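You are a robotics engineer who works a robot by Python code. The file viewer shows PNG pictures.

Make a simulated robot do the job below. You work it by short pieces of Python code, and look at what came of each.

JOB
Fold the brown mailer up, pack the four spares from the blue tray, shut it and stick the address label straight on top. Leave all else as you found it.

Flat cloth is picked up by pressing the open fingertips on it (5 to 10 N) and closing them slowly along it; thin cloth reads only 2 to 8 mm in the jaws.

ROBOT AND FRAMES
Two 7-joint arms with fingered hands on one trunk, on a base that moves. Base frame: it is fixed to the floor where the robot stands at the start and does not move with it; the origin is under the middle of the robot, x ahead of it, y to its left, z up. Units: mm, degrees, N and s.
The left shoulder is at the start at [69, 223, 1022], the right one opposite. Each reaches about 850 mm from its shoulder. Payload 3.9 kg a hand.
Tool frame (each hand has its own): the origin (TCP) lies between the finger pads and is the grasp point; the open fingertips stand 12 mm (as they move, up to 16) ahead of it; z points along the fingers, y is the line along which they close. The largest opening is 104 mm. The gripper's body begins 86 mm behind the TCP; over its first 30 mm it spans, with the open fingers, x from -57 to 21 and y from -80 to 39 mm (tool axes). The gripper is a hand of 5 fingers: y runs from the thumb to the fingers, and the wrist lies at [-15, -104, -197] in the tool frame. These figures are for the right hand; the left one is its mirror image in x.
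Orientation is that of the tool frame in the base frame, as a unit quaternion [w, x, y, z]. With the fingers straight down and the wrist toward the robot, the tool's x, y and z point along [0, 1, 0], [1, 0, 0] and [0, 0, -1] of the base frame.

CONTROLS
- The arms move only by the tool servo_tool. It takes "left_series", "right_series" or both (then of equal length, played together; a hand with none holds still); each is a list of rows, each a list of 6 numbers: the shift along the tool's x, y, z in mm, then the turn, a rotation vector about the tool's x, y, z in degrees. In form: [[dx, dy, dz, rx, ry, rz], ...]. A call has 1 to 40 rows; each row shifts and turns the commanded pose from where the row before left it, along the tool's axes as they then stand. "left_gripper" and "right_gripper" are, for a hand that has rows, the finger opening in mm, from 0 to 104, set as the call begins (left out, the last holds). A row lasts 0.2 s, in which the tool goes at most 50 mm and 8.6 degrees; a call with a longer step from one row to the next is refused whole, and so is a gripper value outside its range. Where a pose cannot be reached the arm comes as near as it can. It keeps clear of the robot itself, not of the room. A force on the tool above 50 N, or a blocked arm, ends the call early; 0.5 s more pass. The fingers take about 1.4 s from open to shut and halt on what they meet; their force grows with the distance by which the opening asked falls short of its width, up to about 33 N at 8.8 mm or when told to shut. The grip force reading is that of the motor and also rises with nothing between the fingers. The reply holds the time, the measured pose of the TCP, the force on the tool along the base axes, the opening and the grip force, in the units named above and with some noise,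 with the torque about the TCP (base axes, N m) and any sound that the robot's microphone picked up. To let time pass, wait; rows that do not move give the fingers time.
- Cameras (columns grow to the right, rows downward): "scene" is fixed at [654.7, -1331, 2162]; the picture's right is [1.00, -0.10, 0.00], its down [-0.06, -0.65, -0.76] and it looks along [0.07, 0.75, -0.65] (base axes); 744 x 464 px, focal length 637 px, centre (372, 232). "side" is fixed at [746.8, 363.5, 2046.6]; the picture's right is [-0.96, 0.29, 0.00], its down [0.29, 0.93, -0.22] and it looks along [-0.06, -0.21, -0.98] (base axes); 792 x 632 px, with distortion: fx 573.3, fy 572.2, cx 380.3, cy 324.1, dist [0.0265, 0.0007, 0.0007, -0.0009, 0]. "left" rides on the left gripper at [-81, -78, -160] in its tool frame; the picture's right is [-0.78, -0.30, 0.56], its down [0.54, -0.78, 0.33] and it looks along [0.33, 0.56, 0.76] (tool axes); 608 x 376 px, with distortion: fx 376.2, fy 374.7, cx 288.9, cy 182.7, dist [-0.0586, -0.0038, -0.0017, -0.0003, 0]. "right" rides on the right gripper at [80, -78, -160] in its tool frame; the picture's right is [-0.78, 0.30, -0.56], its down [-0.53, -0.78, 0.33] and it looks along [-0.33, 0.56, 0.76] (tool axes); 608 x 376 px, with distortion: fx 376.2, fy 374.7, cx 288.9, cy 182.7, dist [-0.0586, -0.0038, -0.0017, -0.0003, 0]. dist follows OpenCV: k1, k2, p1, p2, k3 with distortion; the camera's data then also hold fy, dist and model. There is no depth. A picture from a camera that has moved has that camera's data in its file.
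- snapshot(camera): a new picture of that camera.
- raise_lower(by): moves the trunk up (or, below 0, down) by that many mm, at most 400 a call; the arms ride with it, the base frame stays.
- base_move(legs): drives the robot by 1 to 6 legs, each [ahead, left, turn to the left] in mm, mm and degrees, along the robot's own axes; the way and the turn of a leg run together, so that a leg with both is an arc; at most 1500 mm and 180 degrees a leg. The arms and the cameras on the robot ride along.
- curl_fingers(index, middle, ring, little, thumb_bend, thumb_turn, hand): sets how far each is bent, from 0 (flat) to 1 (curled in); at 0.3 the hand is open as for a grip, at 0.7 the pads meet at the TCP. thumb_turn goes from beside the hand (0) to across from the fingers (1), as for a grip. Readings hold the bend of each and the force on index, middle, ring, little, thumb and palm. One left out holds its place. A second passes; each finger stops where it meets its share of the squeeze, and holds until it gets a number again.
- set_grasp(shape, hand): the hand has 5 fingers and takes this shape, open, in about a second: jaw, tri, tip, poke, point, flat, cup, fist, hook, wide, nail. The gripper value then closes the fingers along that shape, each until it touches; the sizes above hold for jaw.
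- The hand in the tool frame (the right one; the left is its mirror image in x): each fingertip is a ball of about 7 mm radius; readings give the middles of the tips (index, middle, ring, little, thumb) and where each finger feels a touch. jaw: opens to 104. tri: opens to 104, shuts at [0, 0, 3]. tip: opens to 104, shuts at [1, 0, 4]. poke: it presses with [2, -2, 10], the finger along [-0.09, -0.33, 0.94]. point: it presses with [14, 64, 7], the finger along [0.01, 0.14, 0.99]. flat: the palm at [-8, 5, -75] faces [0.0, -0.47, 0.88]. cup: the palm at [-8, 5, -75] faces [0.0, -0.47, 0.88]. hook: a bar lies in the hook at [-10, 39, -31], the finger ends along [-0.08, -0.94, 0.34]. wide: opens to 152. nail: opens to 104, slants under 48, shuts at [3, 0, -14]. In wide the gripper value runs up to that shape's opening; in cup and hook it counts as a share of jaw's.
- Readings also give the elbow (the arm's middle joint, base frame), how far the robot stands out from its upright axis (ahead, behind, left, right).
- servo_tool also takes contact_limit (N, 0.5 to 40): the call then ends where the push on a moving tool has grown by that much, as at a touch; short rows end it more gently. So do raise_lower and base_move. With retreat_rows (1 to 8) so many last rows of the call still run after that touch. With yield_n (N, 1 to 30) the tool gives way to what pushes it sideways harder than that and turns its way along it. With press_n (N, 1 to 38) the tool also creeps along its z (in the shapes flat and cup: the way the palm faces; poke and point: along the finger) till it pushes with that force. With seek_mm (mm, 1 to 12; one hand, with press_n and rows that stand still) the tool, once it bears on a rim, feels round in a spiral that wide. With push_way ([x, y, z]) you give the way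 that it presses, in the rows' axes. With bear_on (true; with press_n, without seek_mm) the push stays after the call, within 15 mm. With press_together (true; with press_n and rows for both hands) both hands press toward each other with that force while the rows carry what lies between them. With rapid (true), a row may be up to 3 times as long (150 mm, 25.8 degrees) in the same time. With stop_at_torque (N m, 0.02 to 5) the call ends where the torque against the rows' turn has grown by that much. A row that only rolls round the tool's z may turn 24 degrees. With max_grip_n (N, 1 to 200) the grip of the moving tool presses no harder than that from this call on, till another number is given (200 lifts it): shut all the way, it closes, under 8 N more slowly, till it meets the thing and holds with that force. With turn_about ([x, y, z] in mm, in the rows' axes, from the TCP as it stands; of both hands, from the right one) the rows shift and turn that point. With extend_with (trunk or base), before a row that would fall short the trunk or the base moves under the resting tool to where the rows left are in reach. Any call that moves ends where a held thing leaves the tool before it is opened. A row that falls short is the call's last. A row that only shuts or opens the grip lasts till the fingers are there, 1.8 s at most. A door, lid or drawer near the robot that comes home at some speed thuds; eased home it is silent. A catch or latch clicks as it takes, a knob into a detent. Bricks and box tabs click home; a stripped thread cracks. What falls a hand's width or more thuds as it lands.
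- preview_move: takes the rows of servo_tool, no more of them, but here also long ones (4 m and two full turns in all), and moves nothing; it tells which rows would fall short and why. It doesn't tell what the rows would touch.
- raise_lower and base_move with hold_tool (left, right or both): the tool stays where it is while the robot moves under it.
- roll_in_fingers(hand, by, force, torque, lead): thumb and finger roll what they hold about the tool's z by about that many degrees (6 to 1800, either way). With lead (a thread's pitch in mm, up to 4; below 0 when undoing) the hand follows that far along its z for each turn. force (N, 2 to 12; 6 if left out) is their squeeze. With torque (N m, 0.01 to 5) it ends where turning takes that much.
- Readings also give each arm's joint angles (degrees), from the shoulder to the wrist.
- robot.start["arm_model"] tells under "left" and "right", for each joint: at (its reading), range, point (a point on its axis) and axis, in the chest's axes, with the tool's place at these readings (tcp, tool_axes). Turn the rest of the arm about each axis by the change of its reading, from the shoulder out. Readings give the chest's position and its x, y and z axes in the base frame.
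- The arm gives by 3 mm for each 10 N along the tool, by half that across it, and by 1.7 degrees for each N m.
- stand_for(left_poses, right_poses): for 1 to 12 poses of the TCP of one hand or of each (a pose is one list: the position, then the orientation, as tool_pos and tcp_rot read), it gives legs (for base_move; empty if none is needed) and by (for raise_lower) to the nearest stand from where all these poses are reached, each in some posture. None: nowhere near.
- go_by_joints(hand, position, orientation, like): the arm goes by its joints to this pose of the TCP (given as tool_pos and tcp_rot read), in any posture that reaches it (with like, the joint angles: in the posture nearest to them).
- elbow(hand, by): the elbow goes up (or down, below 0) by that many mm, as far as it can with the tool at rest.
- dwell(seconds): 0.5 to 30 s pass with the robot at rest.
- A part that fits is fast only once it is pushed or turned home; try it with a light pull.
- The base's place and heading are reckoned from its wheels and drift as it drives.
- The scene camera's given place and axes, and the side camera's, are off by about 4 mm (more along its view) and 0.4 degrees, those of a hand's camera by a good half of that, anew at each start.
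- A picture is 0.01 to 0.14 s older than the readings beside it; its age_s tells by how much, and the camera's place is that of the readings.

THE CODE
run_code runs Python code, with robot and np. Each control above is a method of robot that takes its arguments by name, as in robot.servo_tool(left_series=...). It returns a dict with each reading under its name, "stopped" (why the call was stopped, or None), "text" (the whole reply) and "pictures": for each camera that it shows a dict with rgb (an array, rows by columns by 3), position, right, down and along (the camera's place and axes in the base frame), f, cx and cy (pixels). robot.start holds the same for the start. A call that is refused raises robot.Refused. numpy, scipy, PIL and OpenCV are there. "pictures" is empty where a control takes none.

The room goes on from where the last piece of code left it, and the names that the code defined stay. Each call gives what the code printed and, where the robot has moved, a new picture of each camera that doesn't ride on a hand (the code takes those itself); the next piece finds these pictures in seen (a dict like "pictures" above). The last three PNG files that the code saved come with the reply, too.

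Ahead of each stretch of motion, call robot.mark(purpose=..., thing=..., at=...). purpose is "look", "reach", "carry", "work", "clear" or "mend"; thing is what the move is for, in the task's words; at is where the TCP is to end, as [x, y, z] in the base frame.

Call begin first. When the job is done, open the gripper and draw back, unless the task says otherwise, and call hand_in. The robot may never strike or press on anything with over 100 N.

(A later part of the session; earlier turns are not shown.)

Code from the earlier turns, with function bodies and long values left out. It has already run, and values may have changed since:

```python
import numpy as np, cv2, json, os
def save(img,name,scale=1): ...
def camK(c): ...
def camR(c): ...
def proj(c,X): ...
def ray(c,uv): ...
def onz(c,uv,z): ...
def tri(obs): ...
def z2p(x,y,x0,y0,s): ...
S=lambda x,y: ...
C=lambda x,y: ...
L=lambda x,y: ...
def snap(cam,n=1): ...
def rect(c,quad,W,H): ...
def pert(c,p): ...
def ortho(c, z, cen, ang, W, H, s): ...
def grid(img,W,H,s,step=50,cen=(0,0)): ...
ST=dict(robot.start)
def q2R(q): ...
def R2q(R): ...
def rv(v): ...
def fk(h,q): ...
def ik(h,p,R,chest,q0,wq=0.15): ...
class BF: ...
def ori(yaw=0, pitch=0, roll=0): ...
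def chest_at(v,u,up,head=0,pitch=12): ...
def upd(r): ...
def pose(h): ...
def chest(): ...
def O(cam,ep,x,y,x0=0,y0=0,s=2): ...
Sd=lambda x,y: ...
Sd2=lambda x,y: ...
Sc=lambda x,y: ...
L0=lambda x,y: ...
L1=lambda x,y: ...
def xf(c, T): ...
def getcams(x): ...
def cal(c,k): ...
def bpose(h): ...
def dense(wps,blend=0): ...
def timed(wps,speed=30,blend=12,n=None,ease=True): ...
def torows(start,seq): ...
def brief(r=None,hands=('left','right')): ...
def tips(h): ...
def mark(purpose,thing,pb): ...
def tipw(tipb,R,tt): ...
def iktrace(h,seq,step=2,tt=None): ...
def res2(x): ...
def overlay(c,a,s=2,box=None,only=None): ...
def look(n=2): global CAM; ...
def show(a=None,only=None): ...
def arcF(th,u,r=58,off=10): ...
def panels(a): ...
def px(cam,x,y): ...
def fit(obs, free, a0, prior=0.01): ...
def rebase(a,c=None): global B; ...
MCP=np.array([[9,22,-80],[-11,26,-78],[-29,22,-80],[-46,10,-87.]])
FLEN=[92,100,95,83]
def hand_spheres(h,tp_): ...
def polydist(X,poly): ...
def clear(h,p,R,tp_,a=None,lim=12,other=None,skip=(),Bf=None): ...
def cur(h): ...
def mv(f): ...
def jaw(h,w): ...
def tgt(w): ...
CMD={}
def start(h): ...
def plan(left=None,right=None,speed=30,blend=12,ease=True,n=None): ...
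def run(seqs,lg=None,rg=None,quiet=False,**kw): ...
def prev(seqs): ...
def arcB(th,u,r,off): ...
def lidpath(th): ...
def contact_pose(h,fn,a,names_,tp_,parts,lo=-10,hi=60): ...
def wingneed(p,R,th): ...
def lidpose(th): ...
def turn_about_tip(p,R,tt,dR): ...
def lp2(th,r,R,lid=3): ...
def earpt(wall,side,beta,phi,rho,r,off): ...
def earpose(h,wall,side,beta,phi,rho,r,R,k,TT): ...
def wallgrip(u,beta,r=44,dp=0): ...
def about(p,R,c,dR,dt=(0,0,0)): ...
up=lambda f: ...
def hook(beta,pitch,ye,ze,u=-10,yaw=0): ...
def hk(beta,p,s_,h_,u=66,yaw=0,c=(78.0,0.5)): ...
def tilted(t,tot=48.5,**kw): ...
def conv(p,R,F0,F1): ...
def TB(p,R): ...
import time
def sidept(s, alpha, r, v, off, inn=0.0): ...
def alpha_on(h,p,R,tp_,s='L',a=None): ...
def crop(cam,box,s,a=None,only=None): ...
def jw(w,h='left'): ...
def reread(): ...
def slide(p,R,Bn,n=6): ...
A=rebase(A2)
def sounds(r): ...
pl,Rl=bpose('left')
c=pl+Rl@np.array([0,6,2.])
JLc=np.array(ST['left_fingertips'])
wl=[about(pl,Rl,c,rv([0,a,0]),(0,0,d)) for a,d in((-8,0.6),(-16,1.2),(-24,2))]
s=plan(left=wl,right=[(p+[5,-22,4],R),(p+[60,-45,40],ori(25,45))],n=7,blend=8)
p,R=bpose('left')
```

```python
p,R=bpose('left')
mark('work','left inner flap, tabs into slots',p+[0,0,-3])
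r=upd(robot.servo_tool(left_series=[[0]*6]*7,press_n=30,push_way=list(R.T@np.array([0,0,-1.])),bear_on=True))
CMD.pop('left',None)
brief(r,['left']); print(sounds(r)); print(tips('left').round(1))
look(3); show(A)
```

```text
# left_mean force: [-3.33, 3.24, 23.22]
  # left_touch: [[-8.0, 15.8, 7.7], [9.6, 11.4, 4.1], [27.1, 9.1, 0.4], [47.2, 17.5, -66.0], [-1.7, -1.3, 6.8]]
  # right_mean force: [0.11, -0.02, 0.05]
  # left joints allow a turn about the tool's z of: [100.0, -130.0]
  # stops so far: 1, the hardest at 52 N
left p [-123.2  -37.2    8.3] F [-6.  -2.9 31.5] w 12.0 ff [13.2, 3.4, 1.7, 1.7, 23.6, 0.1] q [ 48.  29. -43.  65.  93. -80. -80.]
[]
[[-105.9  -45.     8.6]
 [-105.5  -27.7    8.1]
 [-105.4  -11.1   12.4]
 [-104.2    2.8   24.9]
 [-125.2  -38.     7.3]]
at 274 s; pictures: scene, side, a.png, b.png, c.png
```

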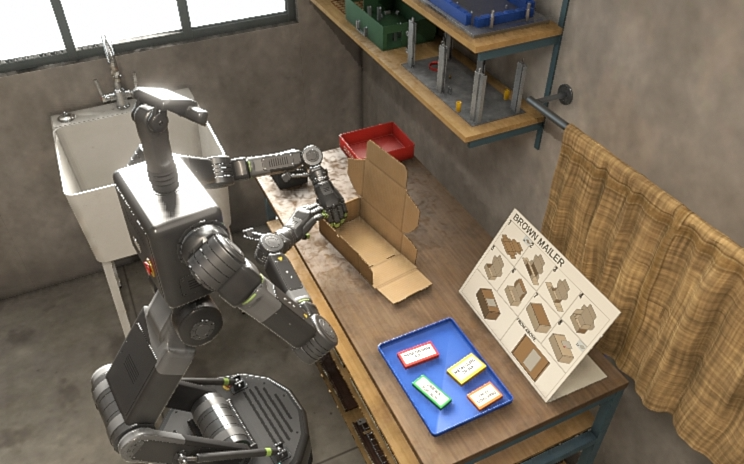

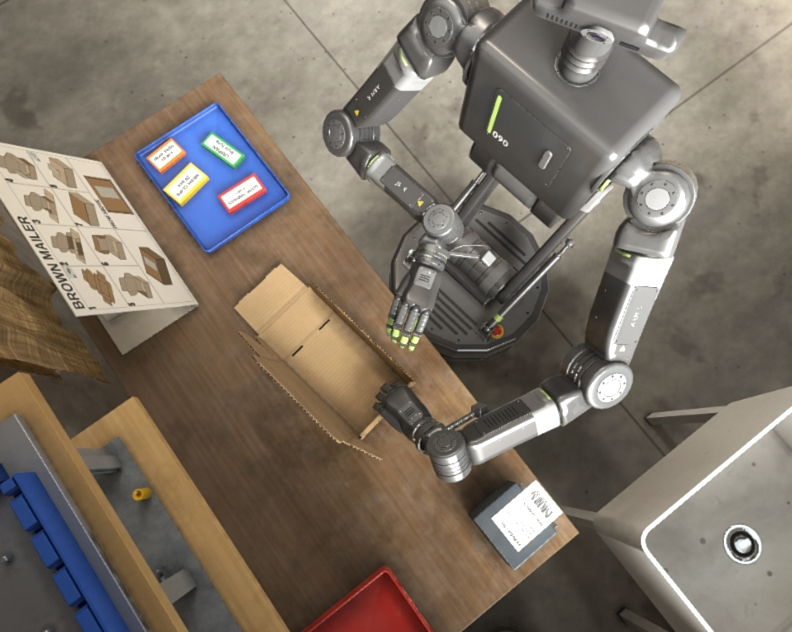

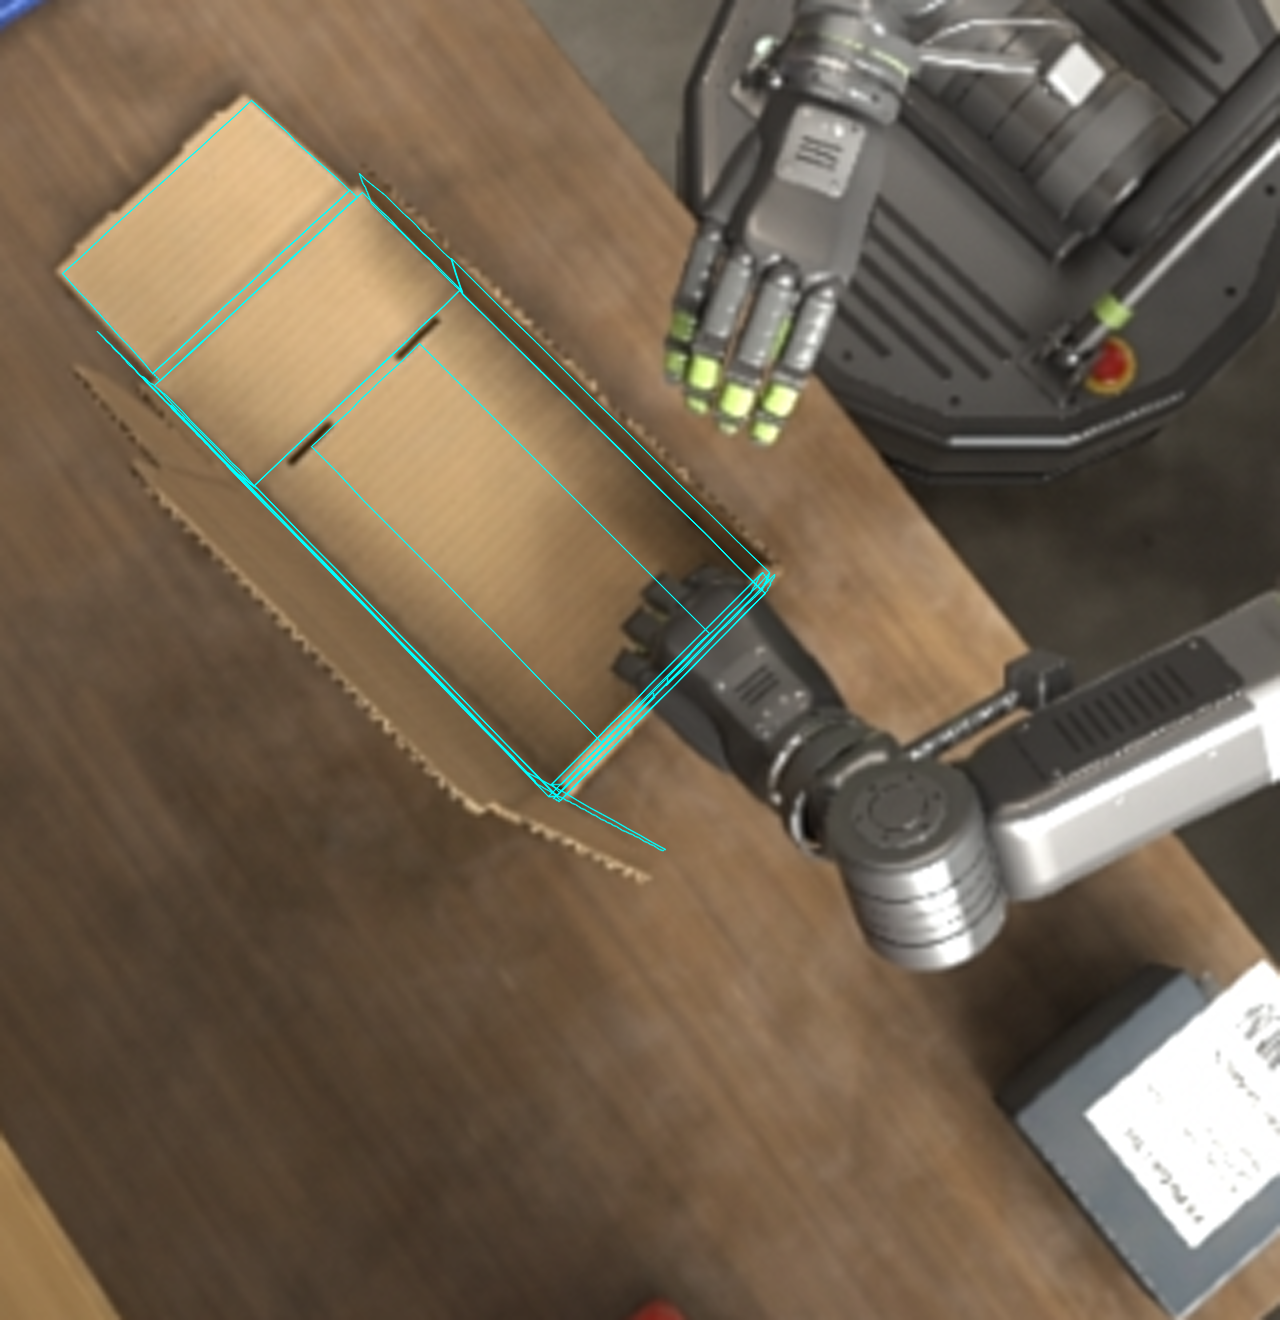

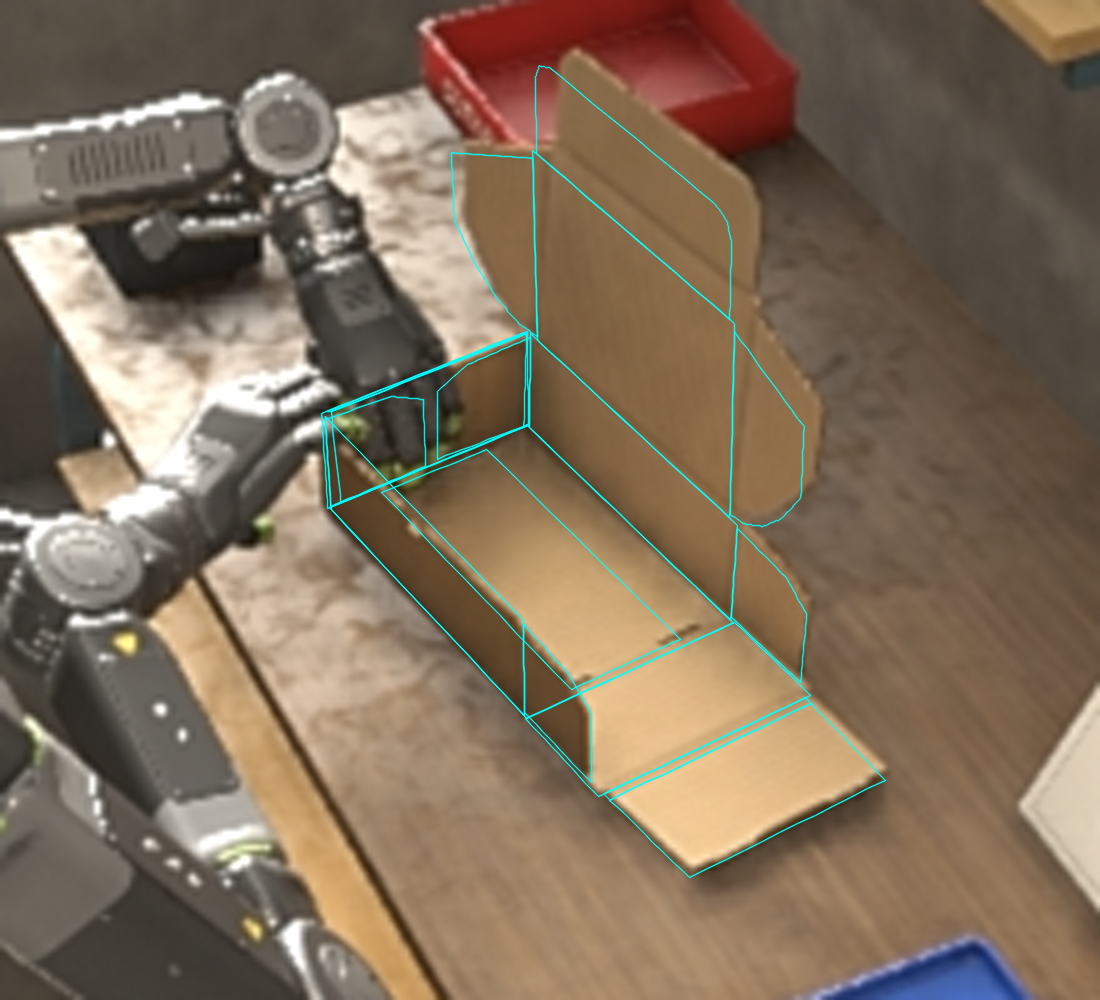

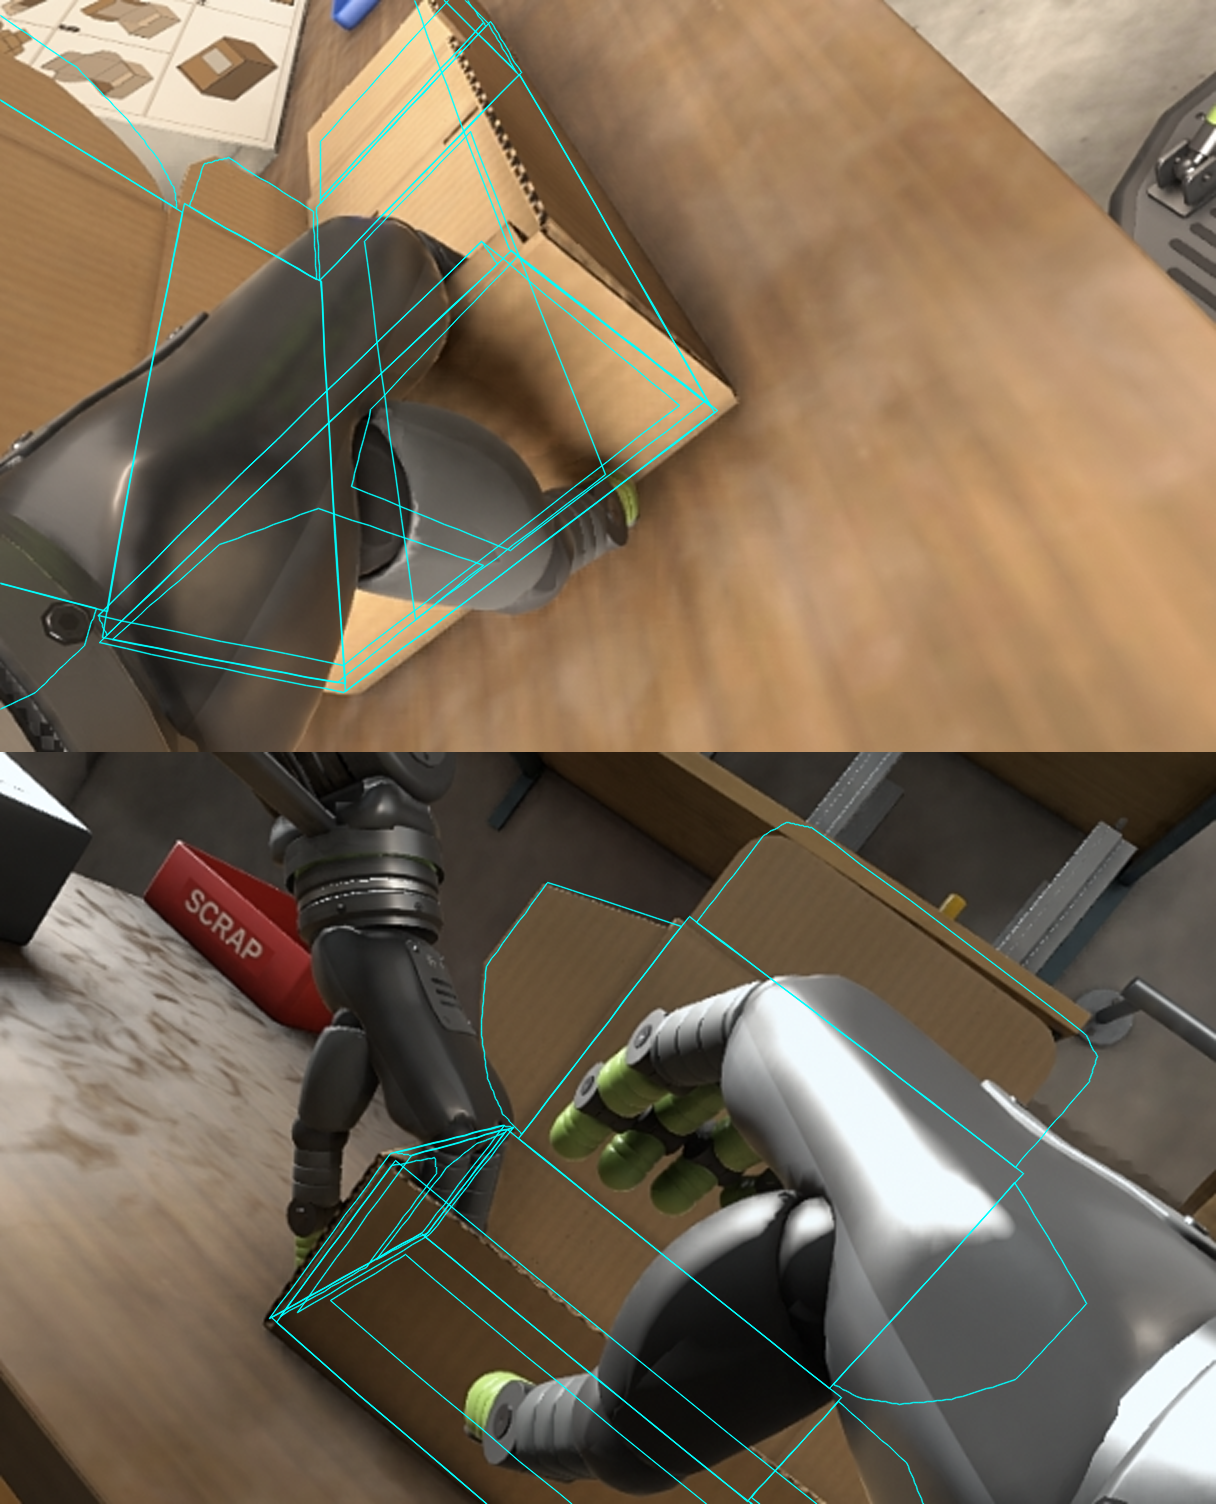

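```python
h,p,R,tt=cur('left')
print((np.array(ST['left_touch'])@R.T+p).round(1))
A.update(back=84,lid=1,dv=-4)
for roll,dp in((0,0),(10,2),(18,3),(24,4)):
    dR=rv([-roll,0,0])@rv([0,dp,0])
    p2,R2=about(p,R,[-115,-30,9],dR,[0,0,roll*0.6])
    print(roll,p2.round(1),(tt@R2.T+p2).round(0).tolist(),clear('left',p2,R2,tt,A,lim=14,other=cur('right'),skip=('inL','sideL','frontL','backL')))
    print('   wrist',(R2@np.array([15,-104,-197])+p2).round(), 'knuckle',(R2@np.array([46,10,-87])+p2).round())
CMD.pop('left',None)
prev({'left':[(p2,R2)]})
save(crop('left',(215,85,315,160),12),'a.png')
```

```text
[[-107.1  -46.6    3. ]
 [-110.4  -28.7    6.5]
 [-111.7  -11.2   10.4]
 [-112.6    6.7   78. ]
 [-123.5  -38.7    1.4]]
0 [-123.2  -37.2    8.3] [[-106.0, -45.0, 9.0], [-105.0, -28.0, 8.0], [-105.0, -11.0, 12.0], [-104.0, 3.0, 25.0], [-125.0, -38.0, 7.0]] {'index/spineL': -8, 'palm/spineL': -7, 'little/spineL': -6, 'ring/spineL': -4, 'middle/spineL': -4, 'middle_tip/base': -1}
   wrist [-257.  -16.  186.] knuckle [-124.    6.   97.]
10 [-123.2  -37.2   15.9] [[-106.0, -45.0, 17.0], [-106.0, -28.0, 13.0], [-105.0, -11.0, 15.0], [-104.0, 5.0, 25.0], [-125.0, -38.0, 15.0]] {'little/spineL': -7, 'index/spineL': -4, 'palm/spineL': -3, 'ring/spineL': -1, 'middle/spineL': 1, 'middle_tip/base': 4}
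   wrist [-250.   15.  192.] knuckle [-120.   21.   96.]
18 [-123.2  -37.    21.8] [[-106.0, -45.0, 24.0], [-106.0, -28.0, 18.0], [-105.0, -11.0, 17.0], [-103.0, 6.0, 24.0], [-125.0, -38.0, 21.0]] {'little/spineL': -10, 'palm/spineL': -1, 'ring/spineL': 0, 'index/spineL': 0, 'middle/spineL': 3, 'ring_tip/base': 8}
   wrist [-247.   40.  191.] knuckle [-119.   31.   93.]
24 [-123.2  -36.7   26.3] [[-106.0, -44.0, 29.0], [-106.0, -29.0, 21.0], [-105.0, -12.0, 18.0], [-103.0, 6.0, 24.0], [-125.0, -38.0, 26.0]] {'little/spineL': -10, 'palm/spineL': -4, 'ring/spineL': -1, 'flange/wingL': 2, 'index/spineL': 3, 'middle/spineL': 4}
   wrist [-244.   58.  188.] knuckle [-117.   39.   90.]
every row is in reach
at 274 s; pictures: scene, side, a.png
```

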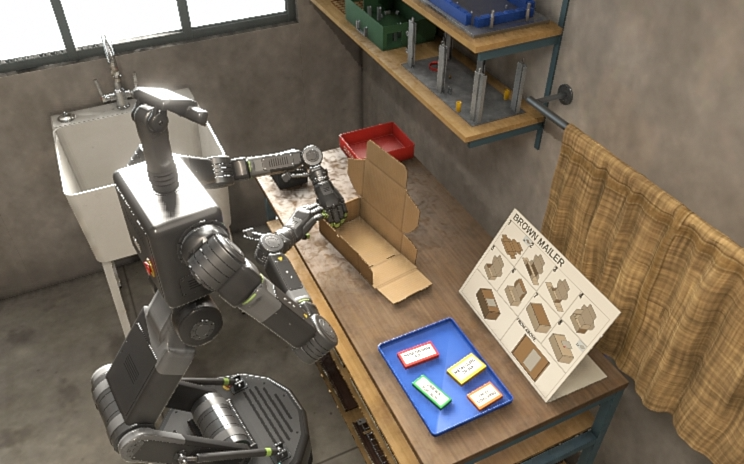

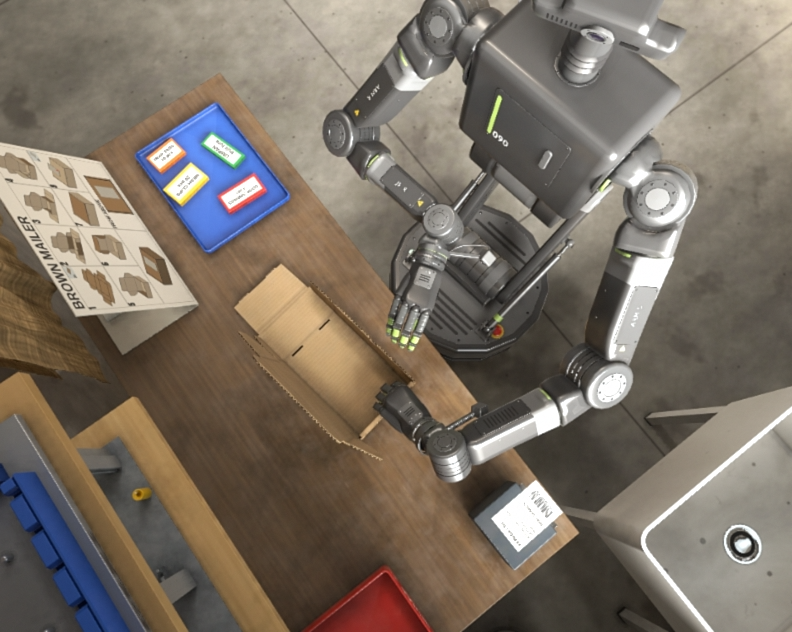

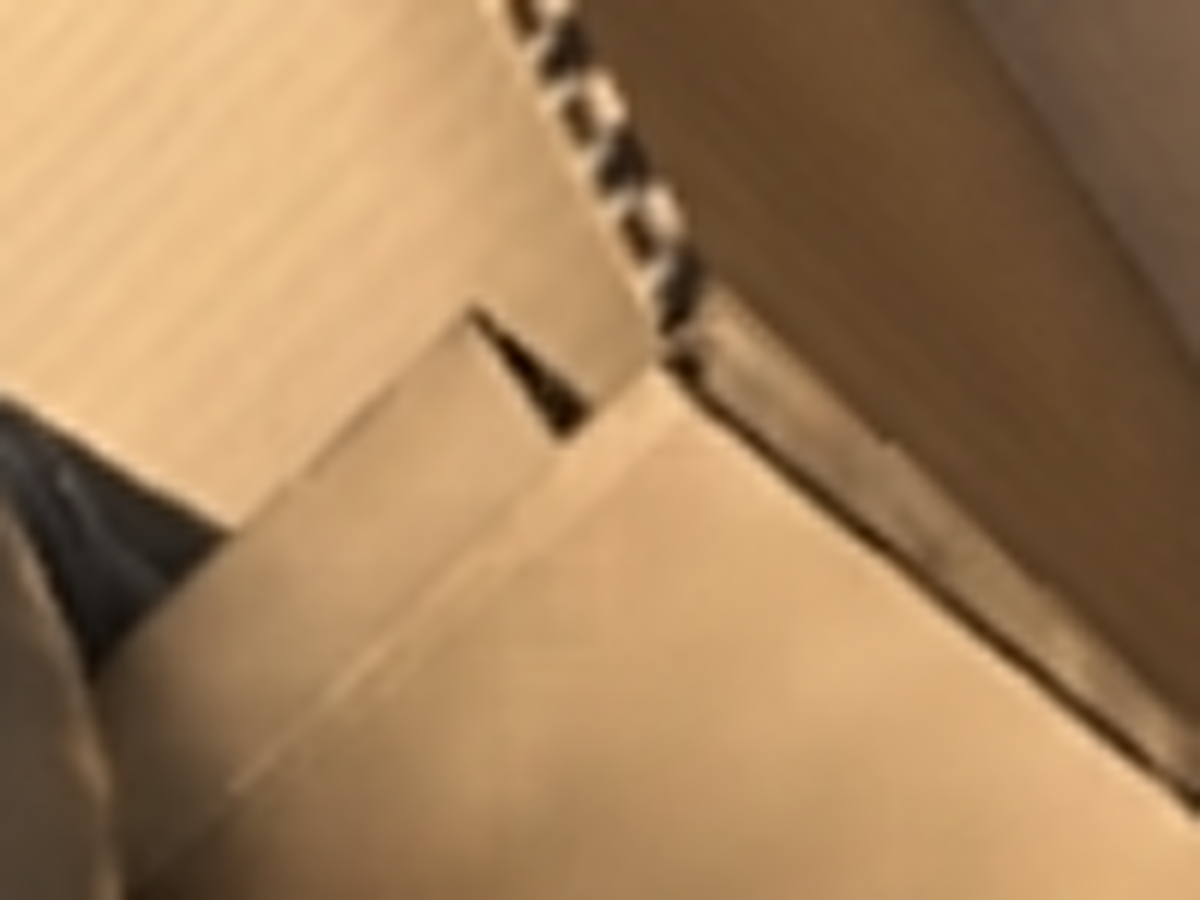

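```python
h,p,R,tt=cur('left'); CMD.pop('left',None)
seq=[about(p,R,[-115,-30,9],rv([-20*f,0,0])@rv([0,3*f,0]),[0,0,9*f*f]) for f in (0.1,0.28,0.5,0.72,0.9,1)]
seq+= [seq[-1]]*4
mark('work','left inner flap, tabs into slots',seq[-1][0])
Rm=seq[-1][1]
r=run({'left':seq},lg=0,max_grip_n=9,press_n=22,push_way=list(R.T@np.array([0,0,-1.])),bear_on=True)
print(sounds(r)); h,p,R,tt=cur('left'); print(tips('left').round(1)); print([None if t is None else (np.array(t)@R.T+p).round(1) for t in ST['left_touch']])
look(3); show(A); save(crop('left',(150,20,400,260),4),'c.png')
```

```text
left off aim by [ 2.9  0.4 -7.5]
  # left_mean force: [-7.93, -3.75, 26.64]
  # left_touch: [[-5.6, 12.9, 2.9], [10.3, 11.6, 3.9], [27.1, 9.4, 3.0], [48.0, 13.8, -75.2], [0.8, 3.4, 3.4]]
  # right_mean force: [-0.03, -0.21, -0.03]
  # left joints allow a turn about the tool's z of: [10.0, -200.0]
  # heard: click, click
  # stops so far: 1, the hardest at 52 N
left p [-120.3  -36.5   12.7] F [ 0.1 -8.5 27.3] w 8.9 ff [2.9, 1.9, 1.7, 1.7, 5.7, 30.4] q [ 57.  20. -46.  44.  94. -92. -79.]
['heard: click, click']
[[-102.5  -44.8   13.1]
 [-102.3  -28.     8.4]
 [-104.5  -10.5    8. ]
 [-100.2    6.    17.5]
 [-123.5  -36.2    9.6]]
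[array([-107.8,  -43.6,   13.1]), array([-107.3,  -28.4,    8.3]), array([-107.8,  -11.7,    5. ]), array([-110.9,   27.1,   76.1]), array([-116.4,  -36.8,    9.8])]
at 276 s; pictures: scene, side, a.png, b.png, c.png
```

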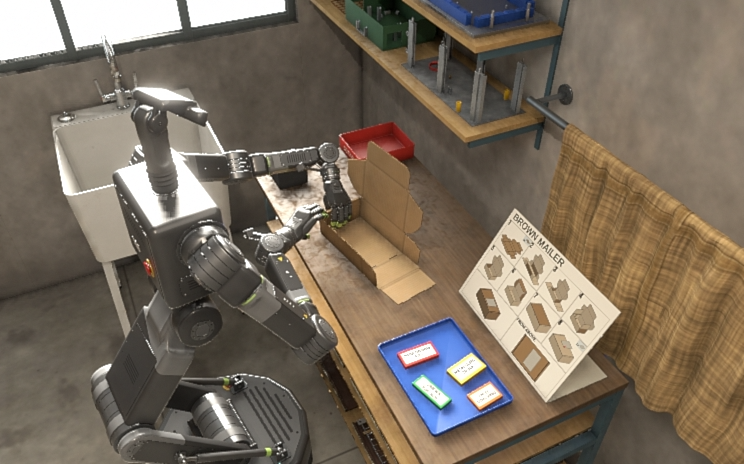

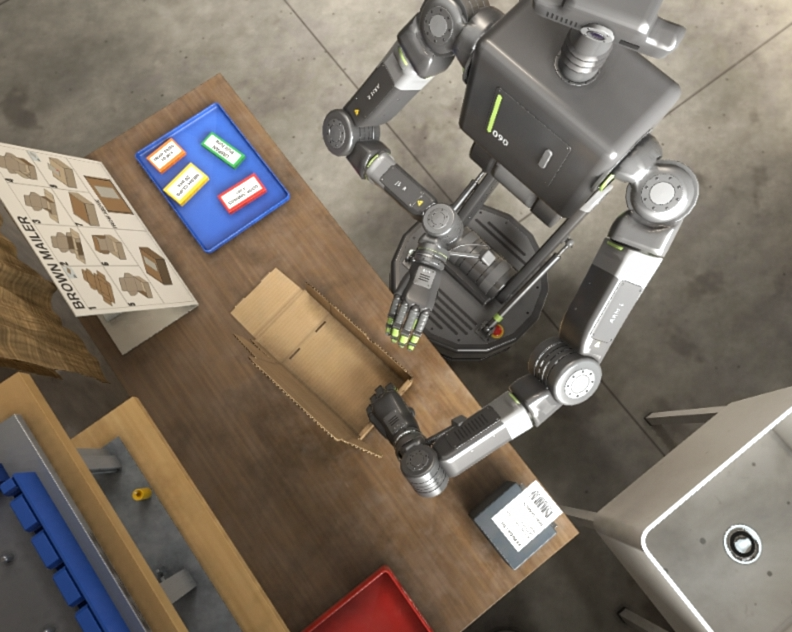

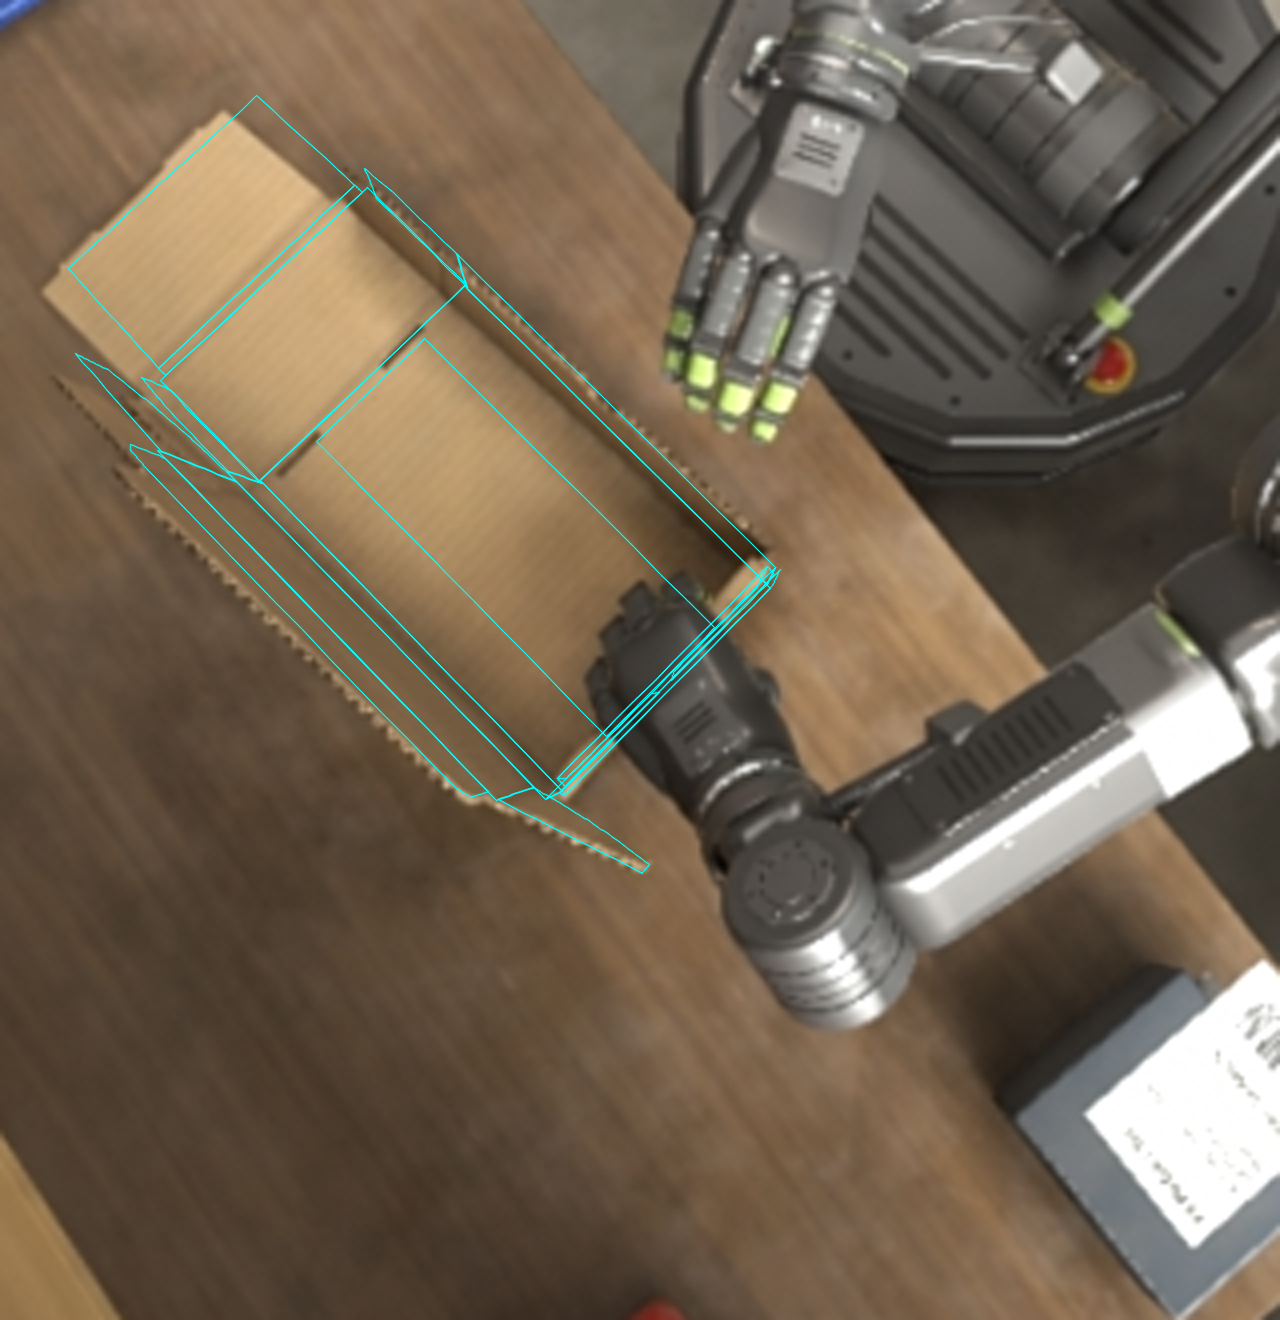

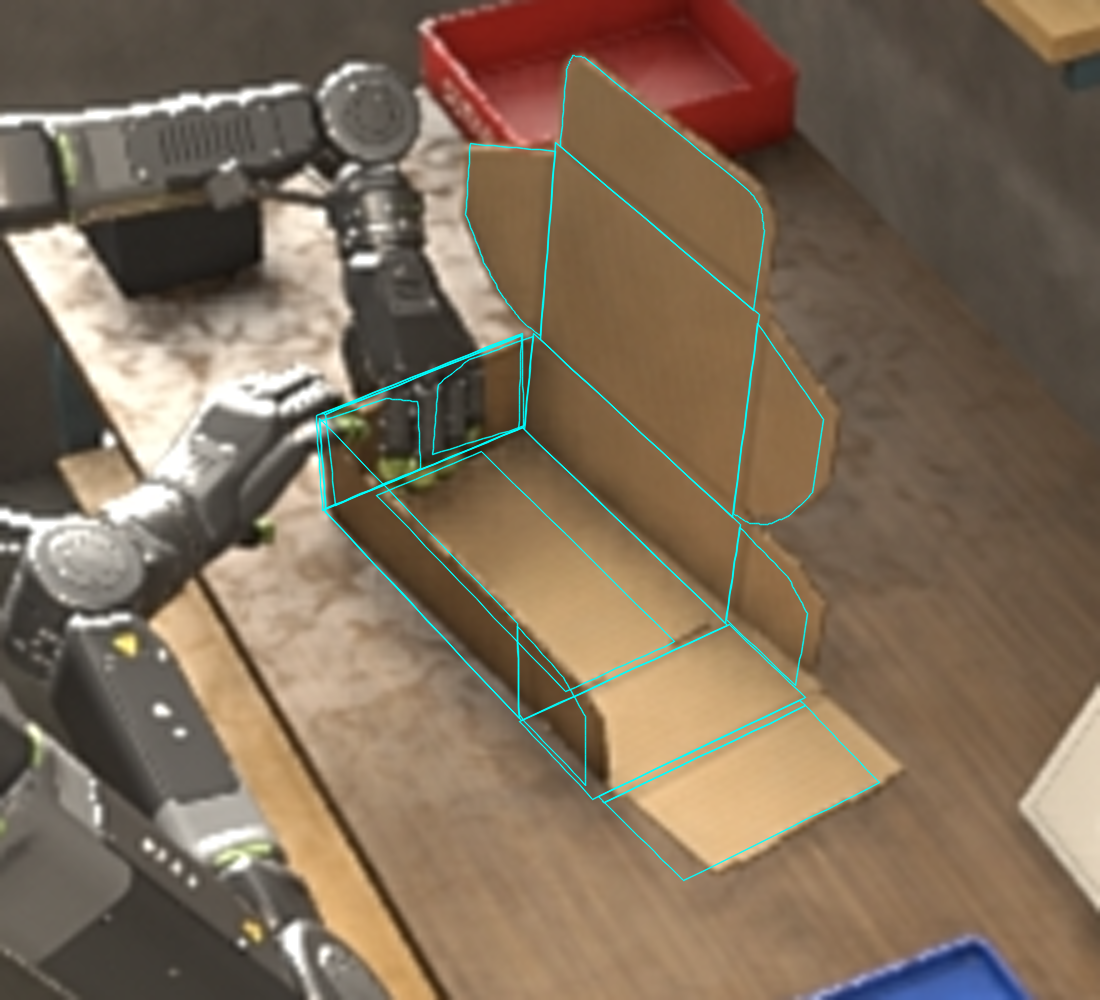

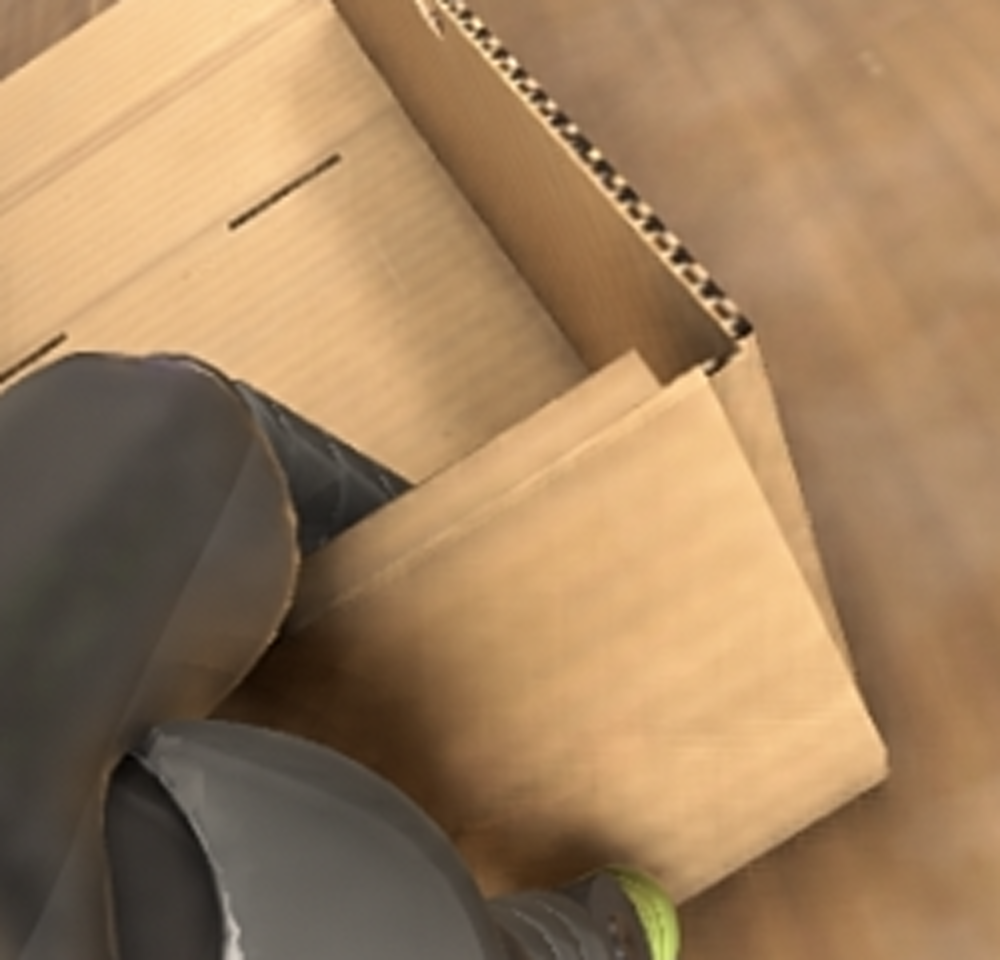

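```python
A.update(spL=0,front=84)
obs=[('side','inR',1,224,112),('side','inR',2,42,290),('scene','inR',1,712,872),('scene','inR',2,903,770),('side','sideL',1,768,565),('side','sideL',2,563,797),
     ('side','wingL',5,643,874),('side','wingR',5,54,378),('scene','wingR',5,827,383),('scene','wingL',5,470,143),('side','front',2,458,272),('side','front',3,767,547)]
print({k:v.round(0).tolist() for k,v in panels(A).items() if k in('front','sideL','wingL')})
A1=fit(obs[:10],['du','dv','yaw','ry','back','lid','wingL','wingR'],A)
show(A1)
```

```text
{'front': [[-115.0, -80.0, 0.0], [115.0, -80.0, 0.0], [115.0, -89.0, 77.0], [-115.0, -89.0, 77.0]], 'wingL': [[-107.0, 81.0, 80.0], [-121.0, 77.0, 83.0], [-139.0, 73.0, 95.0], [-156.0, 69.0, 114.0], [-173.0, 67.0, 144.0], [-173.0, 71.0, 196.0], [-107.0, 93.0, 220.0]], 'sideL': [[-118.0, -82.0, 0.0], [-118.0, -82.0, 78.0], [-118.0, 74.0, 78.0], [-118.0, 74.0, 0.0]]}
{'front': 84, 'du': 2.2, 'dv': 2.5, 'yaw': 2.5, 'back': 84.8, 'lid': -4.0, 'frontL': 90, 'frontR': 0, 'rx': 0, 'dz': 0, 'wingL': 22.7, 'backL': 90, 'ry': -0.6, 'sideL': 90, 'sideR': 0, 'inL': 180, 'spL': 0, 'wingR': 6.8}
res [0.6 0.2 0.9 0.9 0.7 0.9 0.2 1.1 4.6 0.1]
at 276 s; pictures: a.png, b.png, c.png
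```

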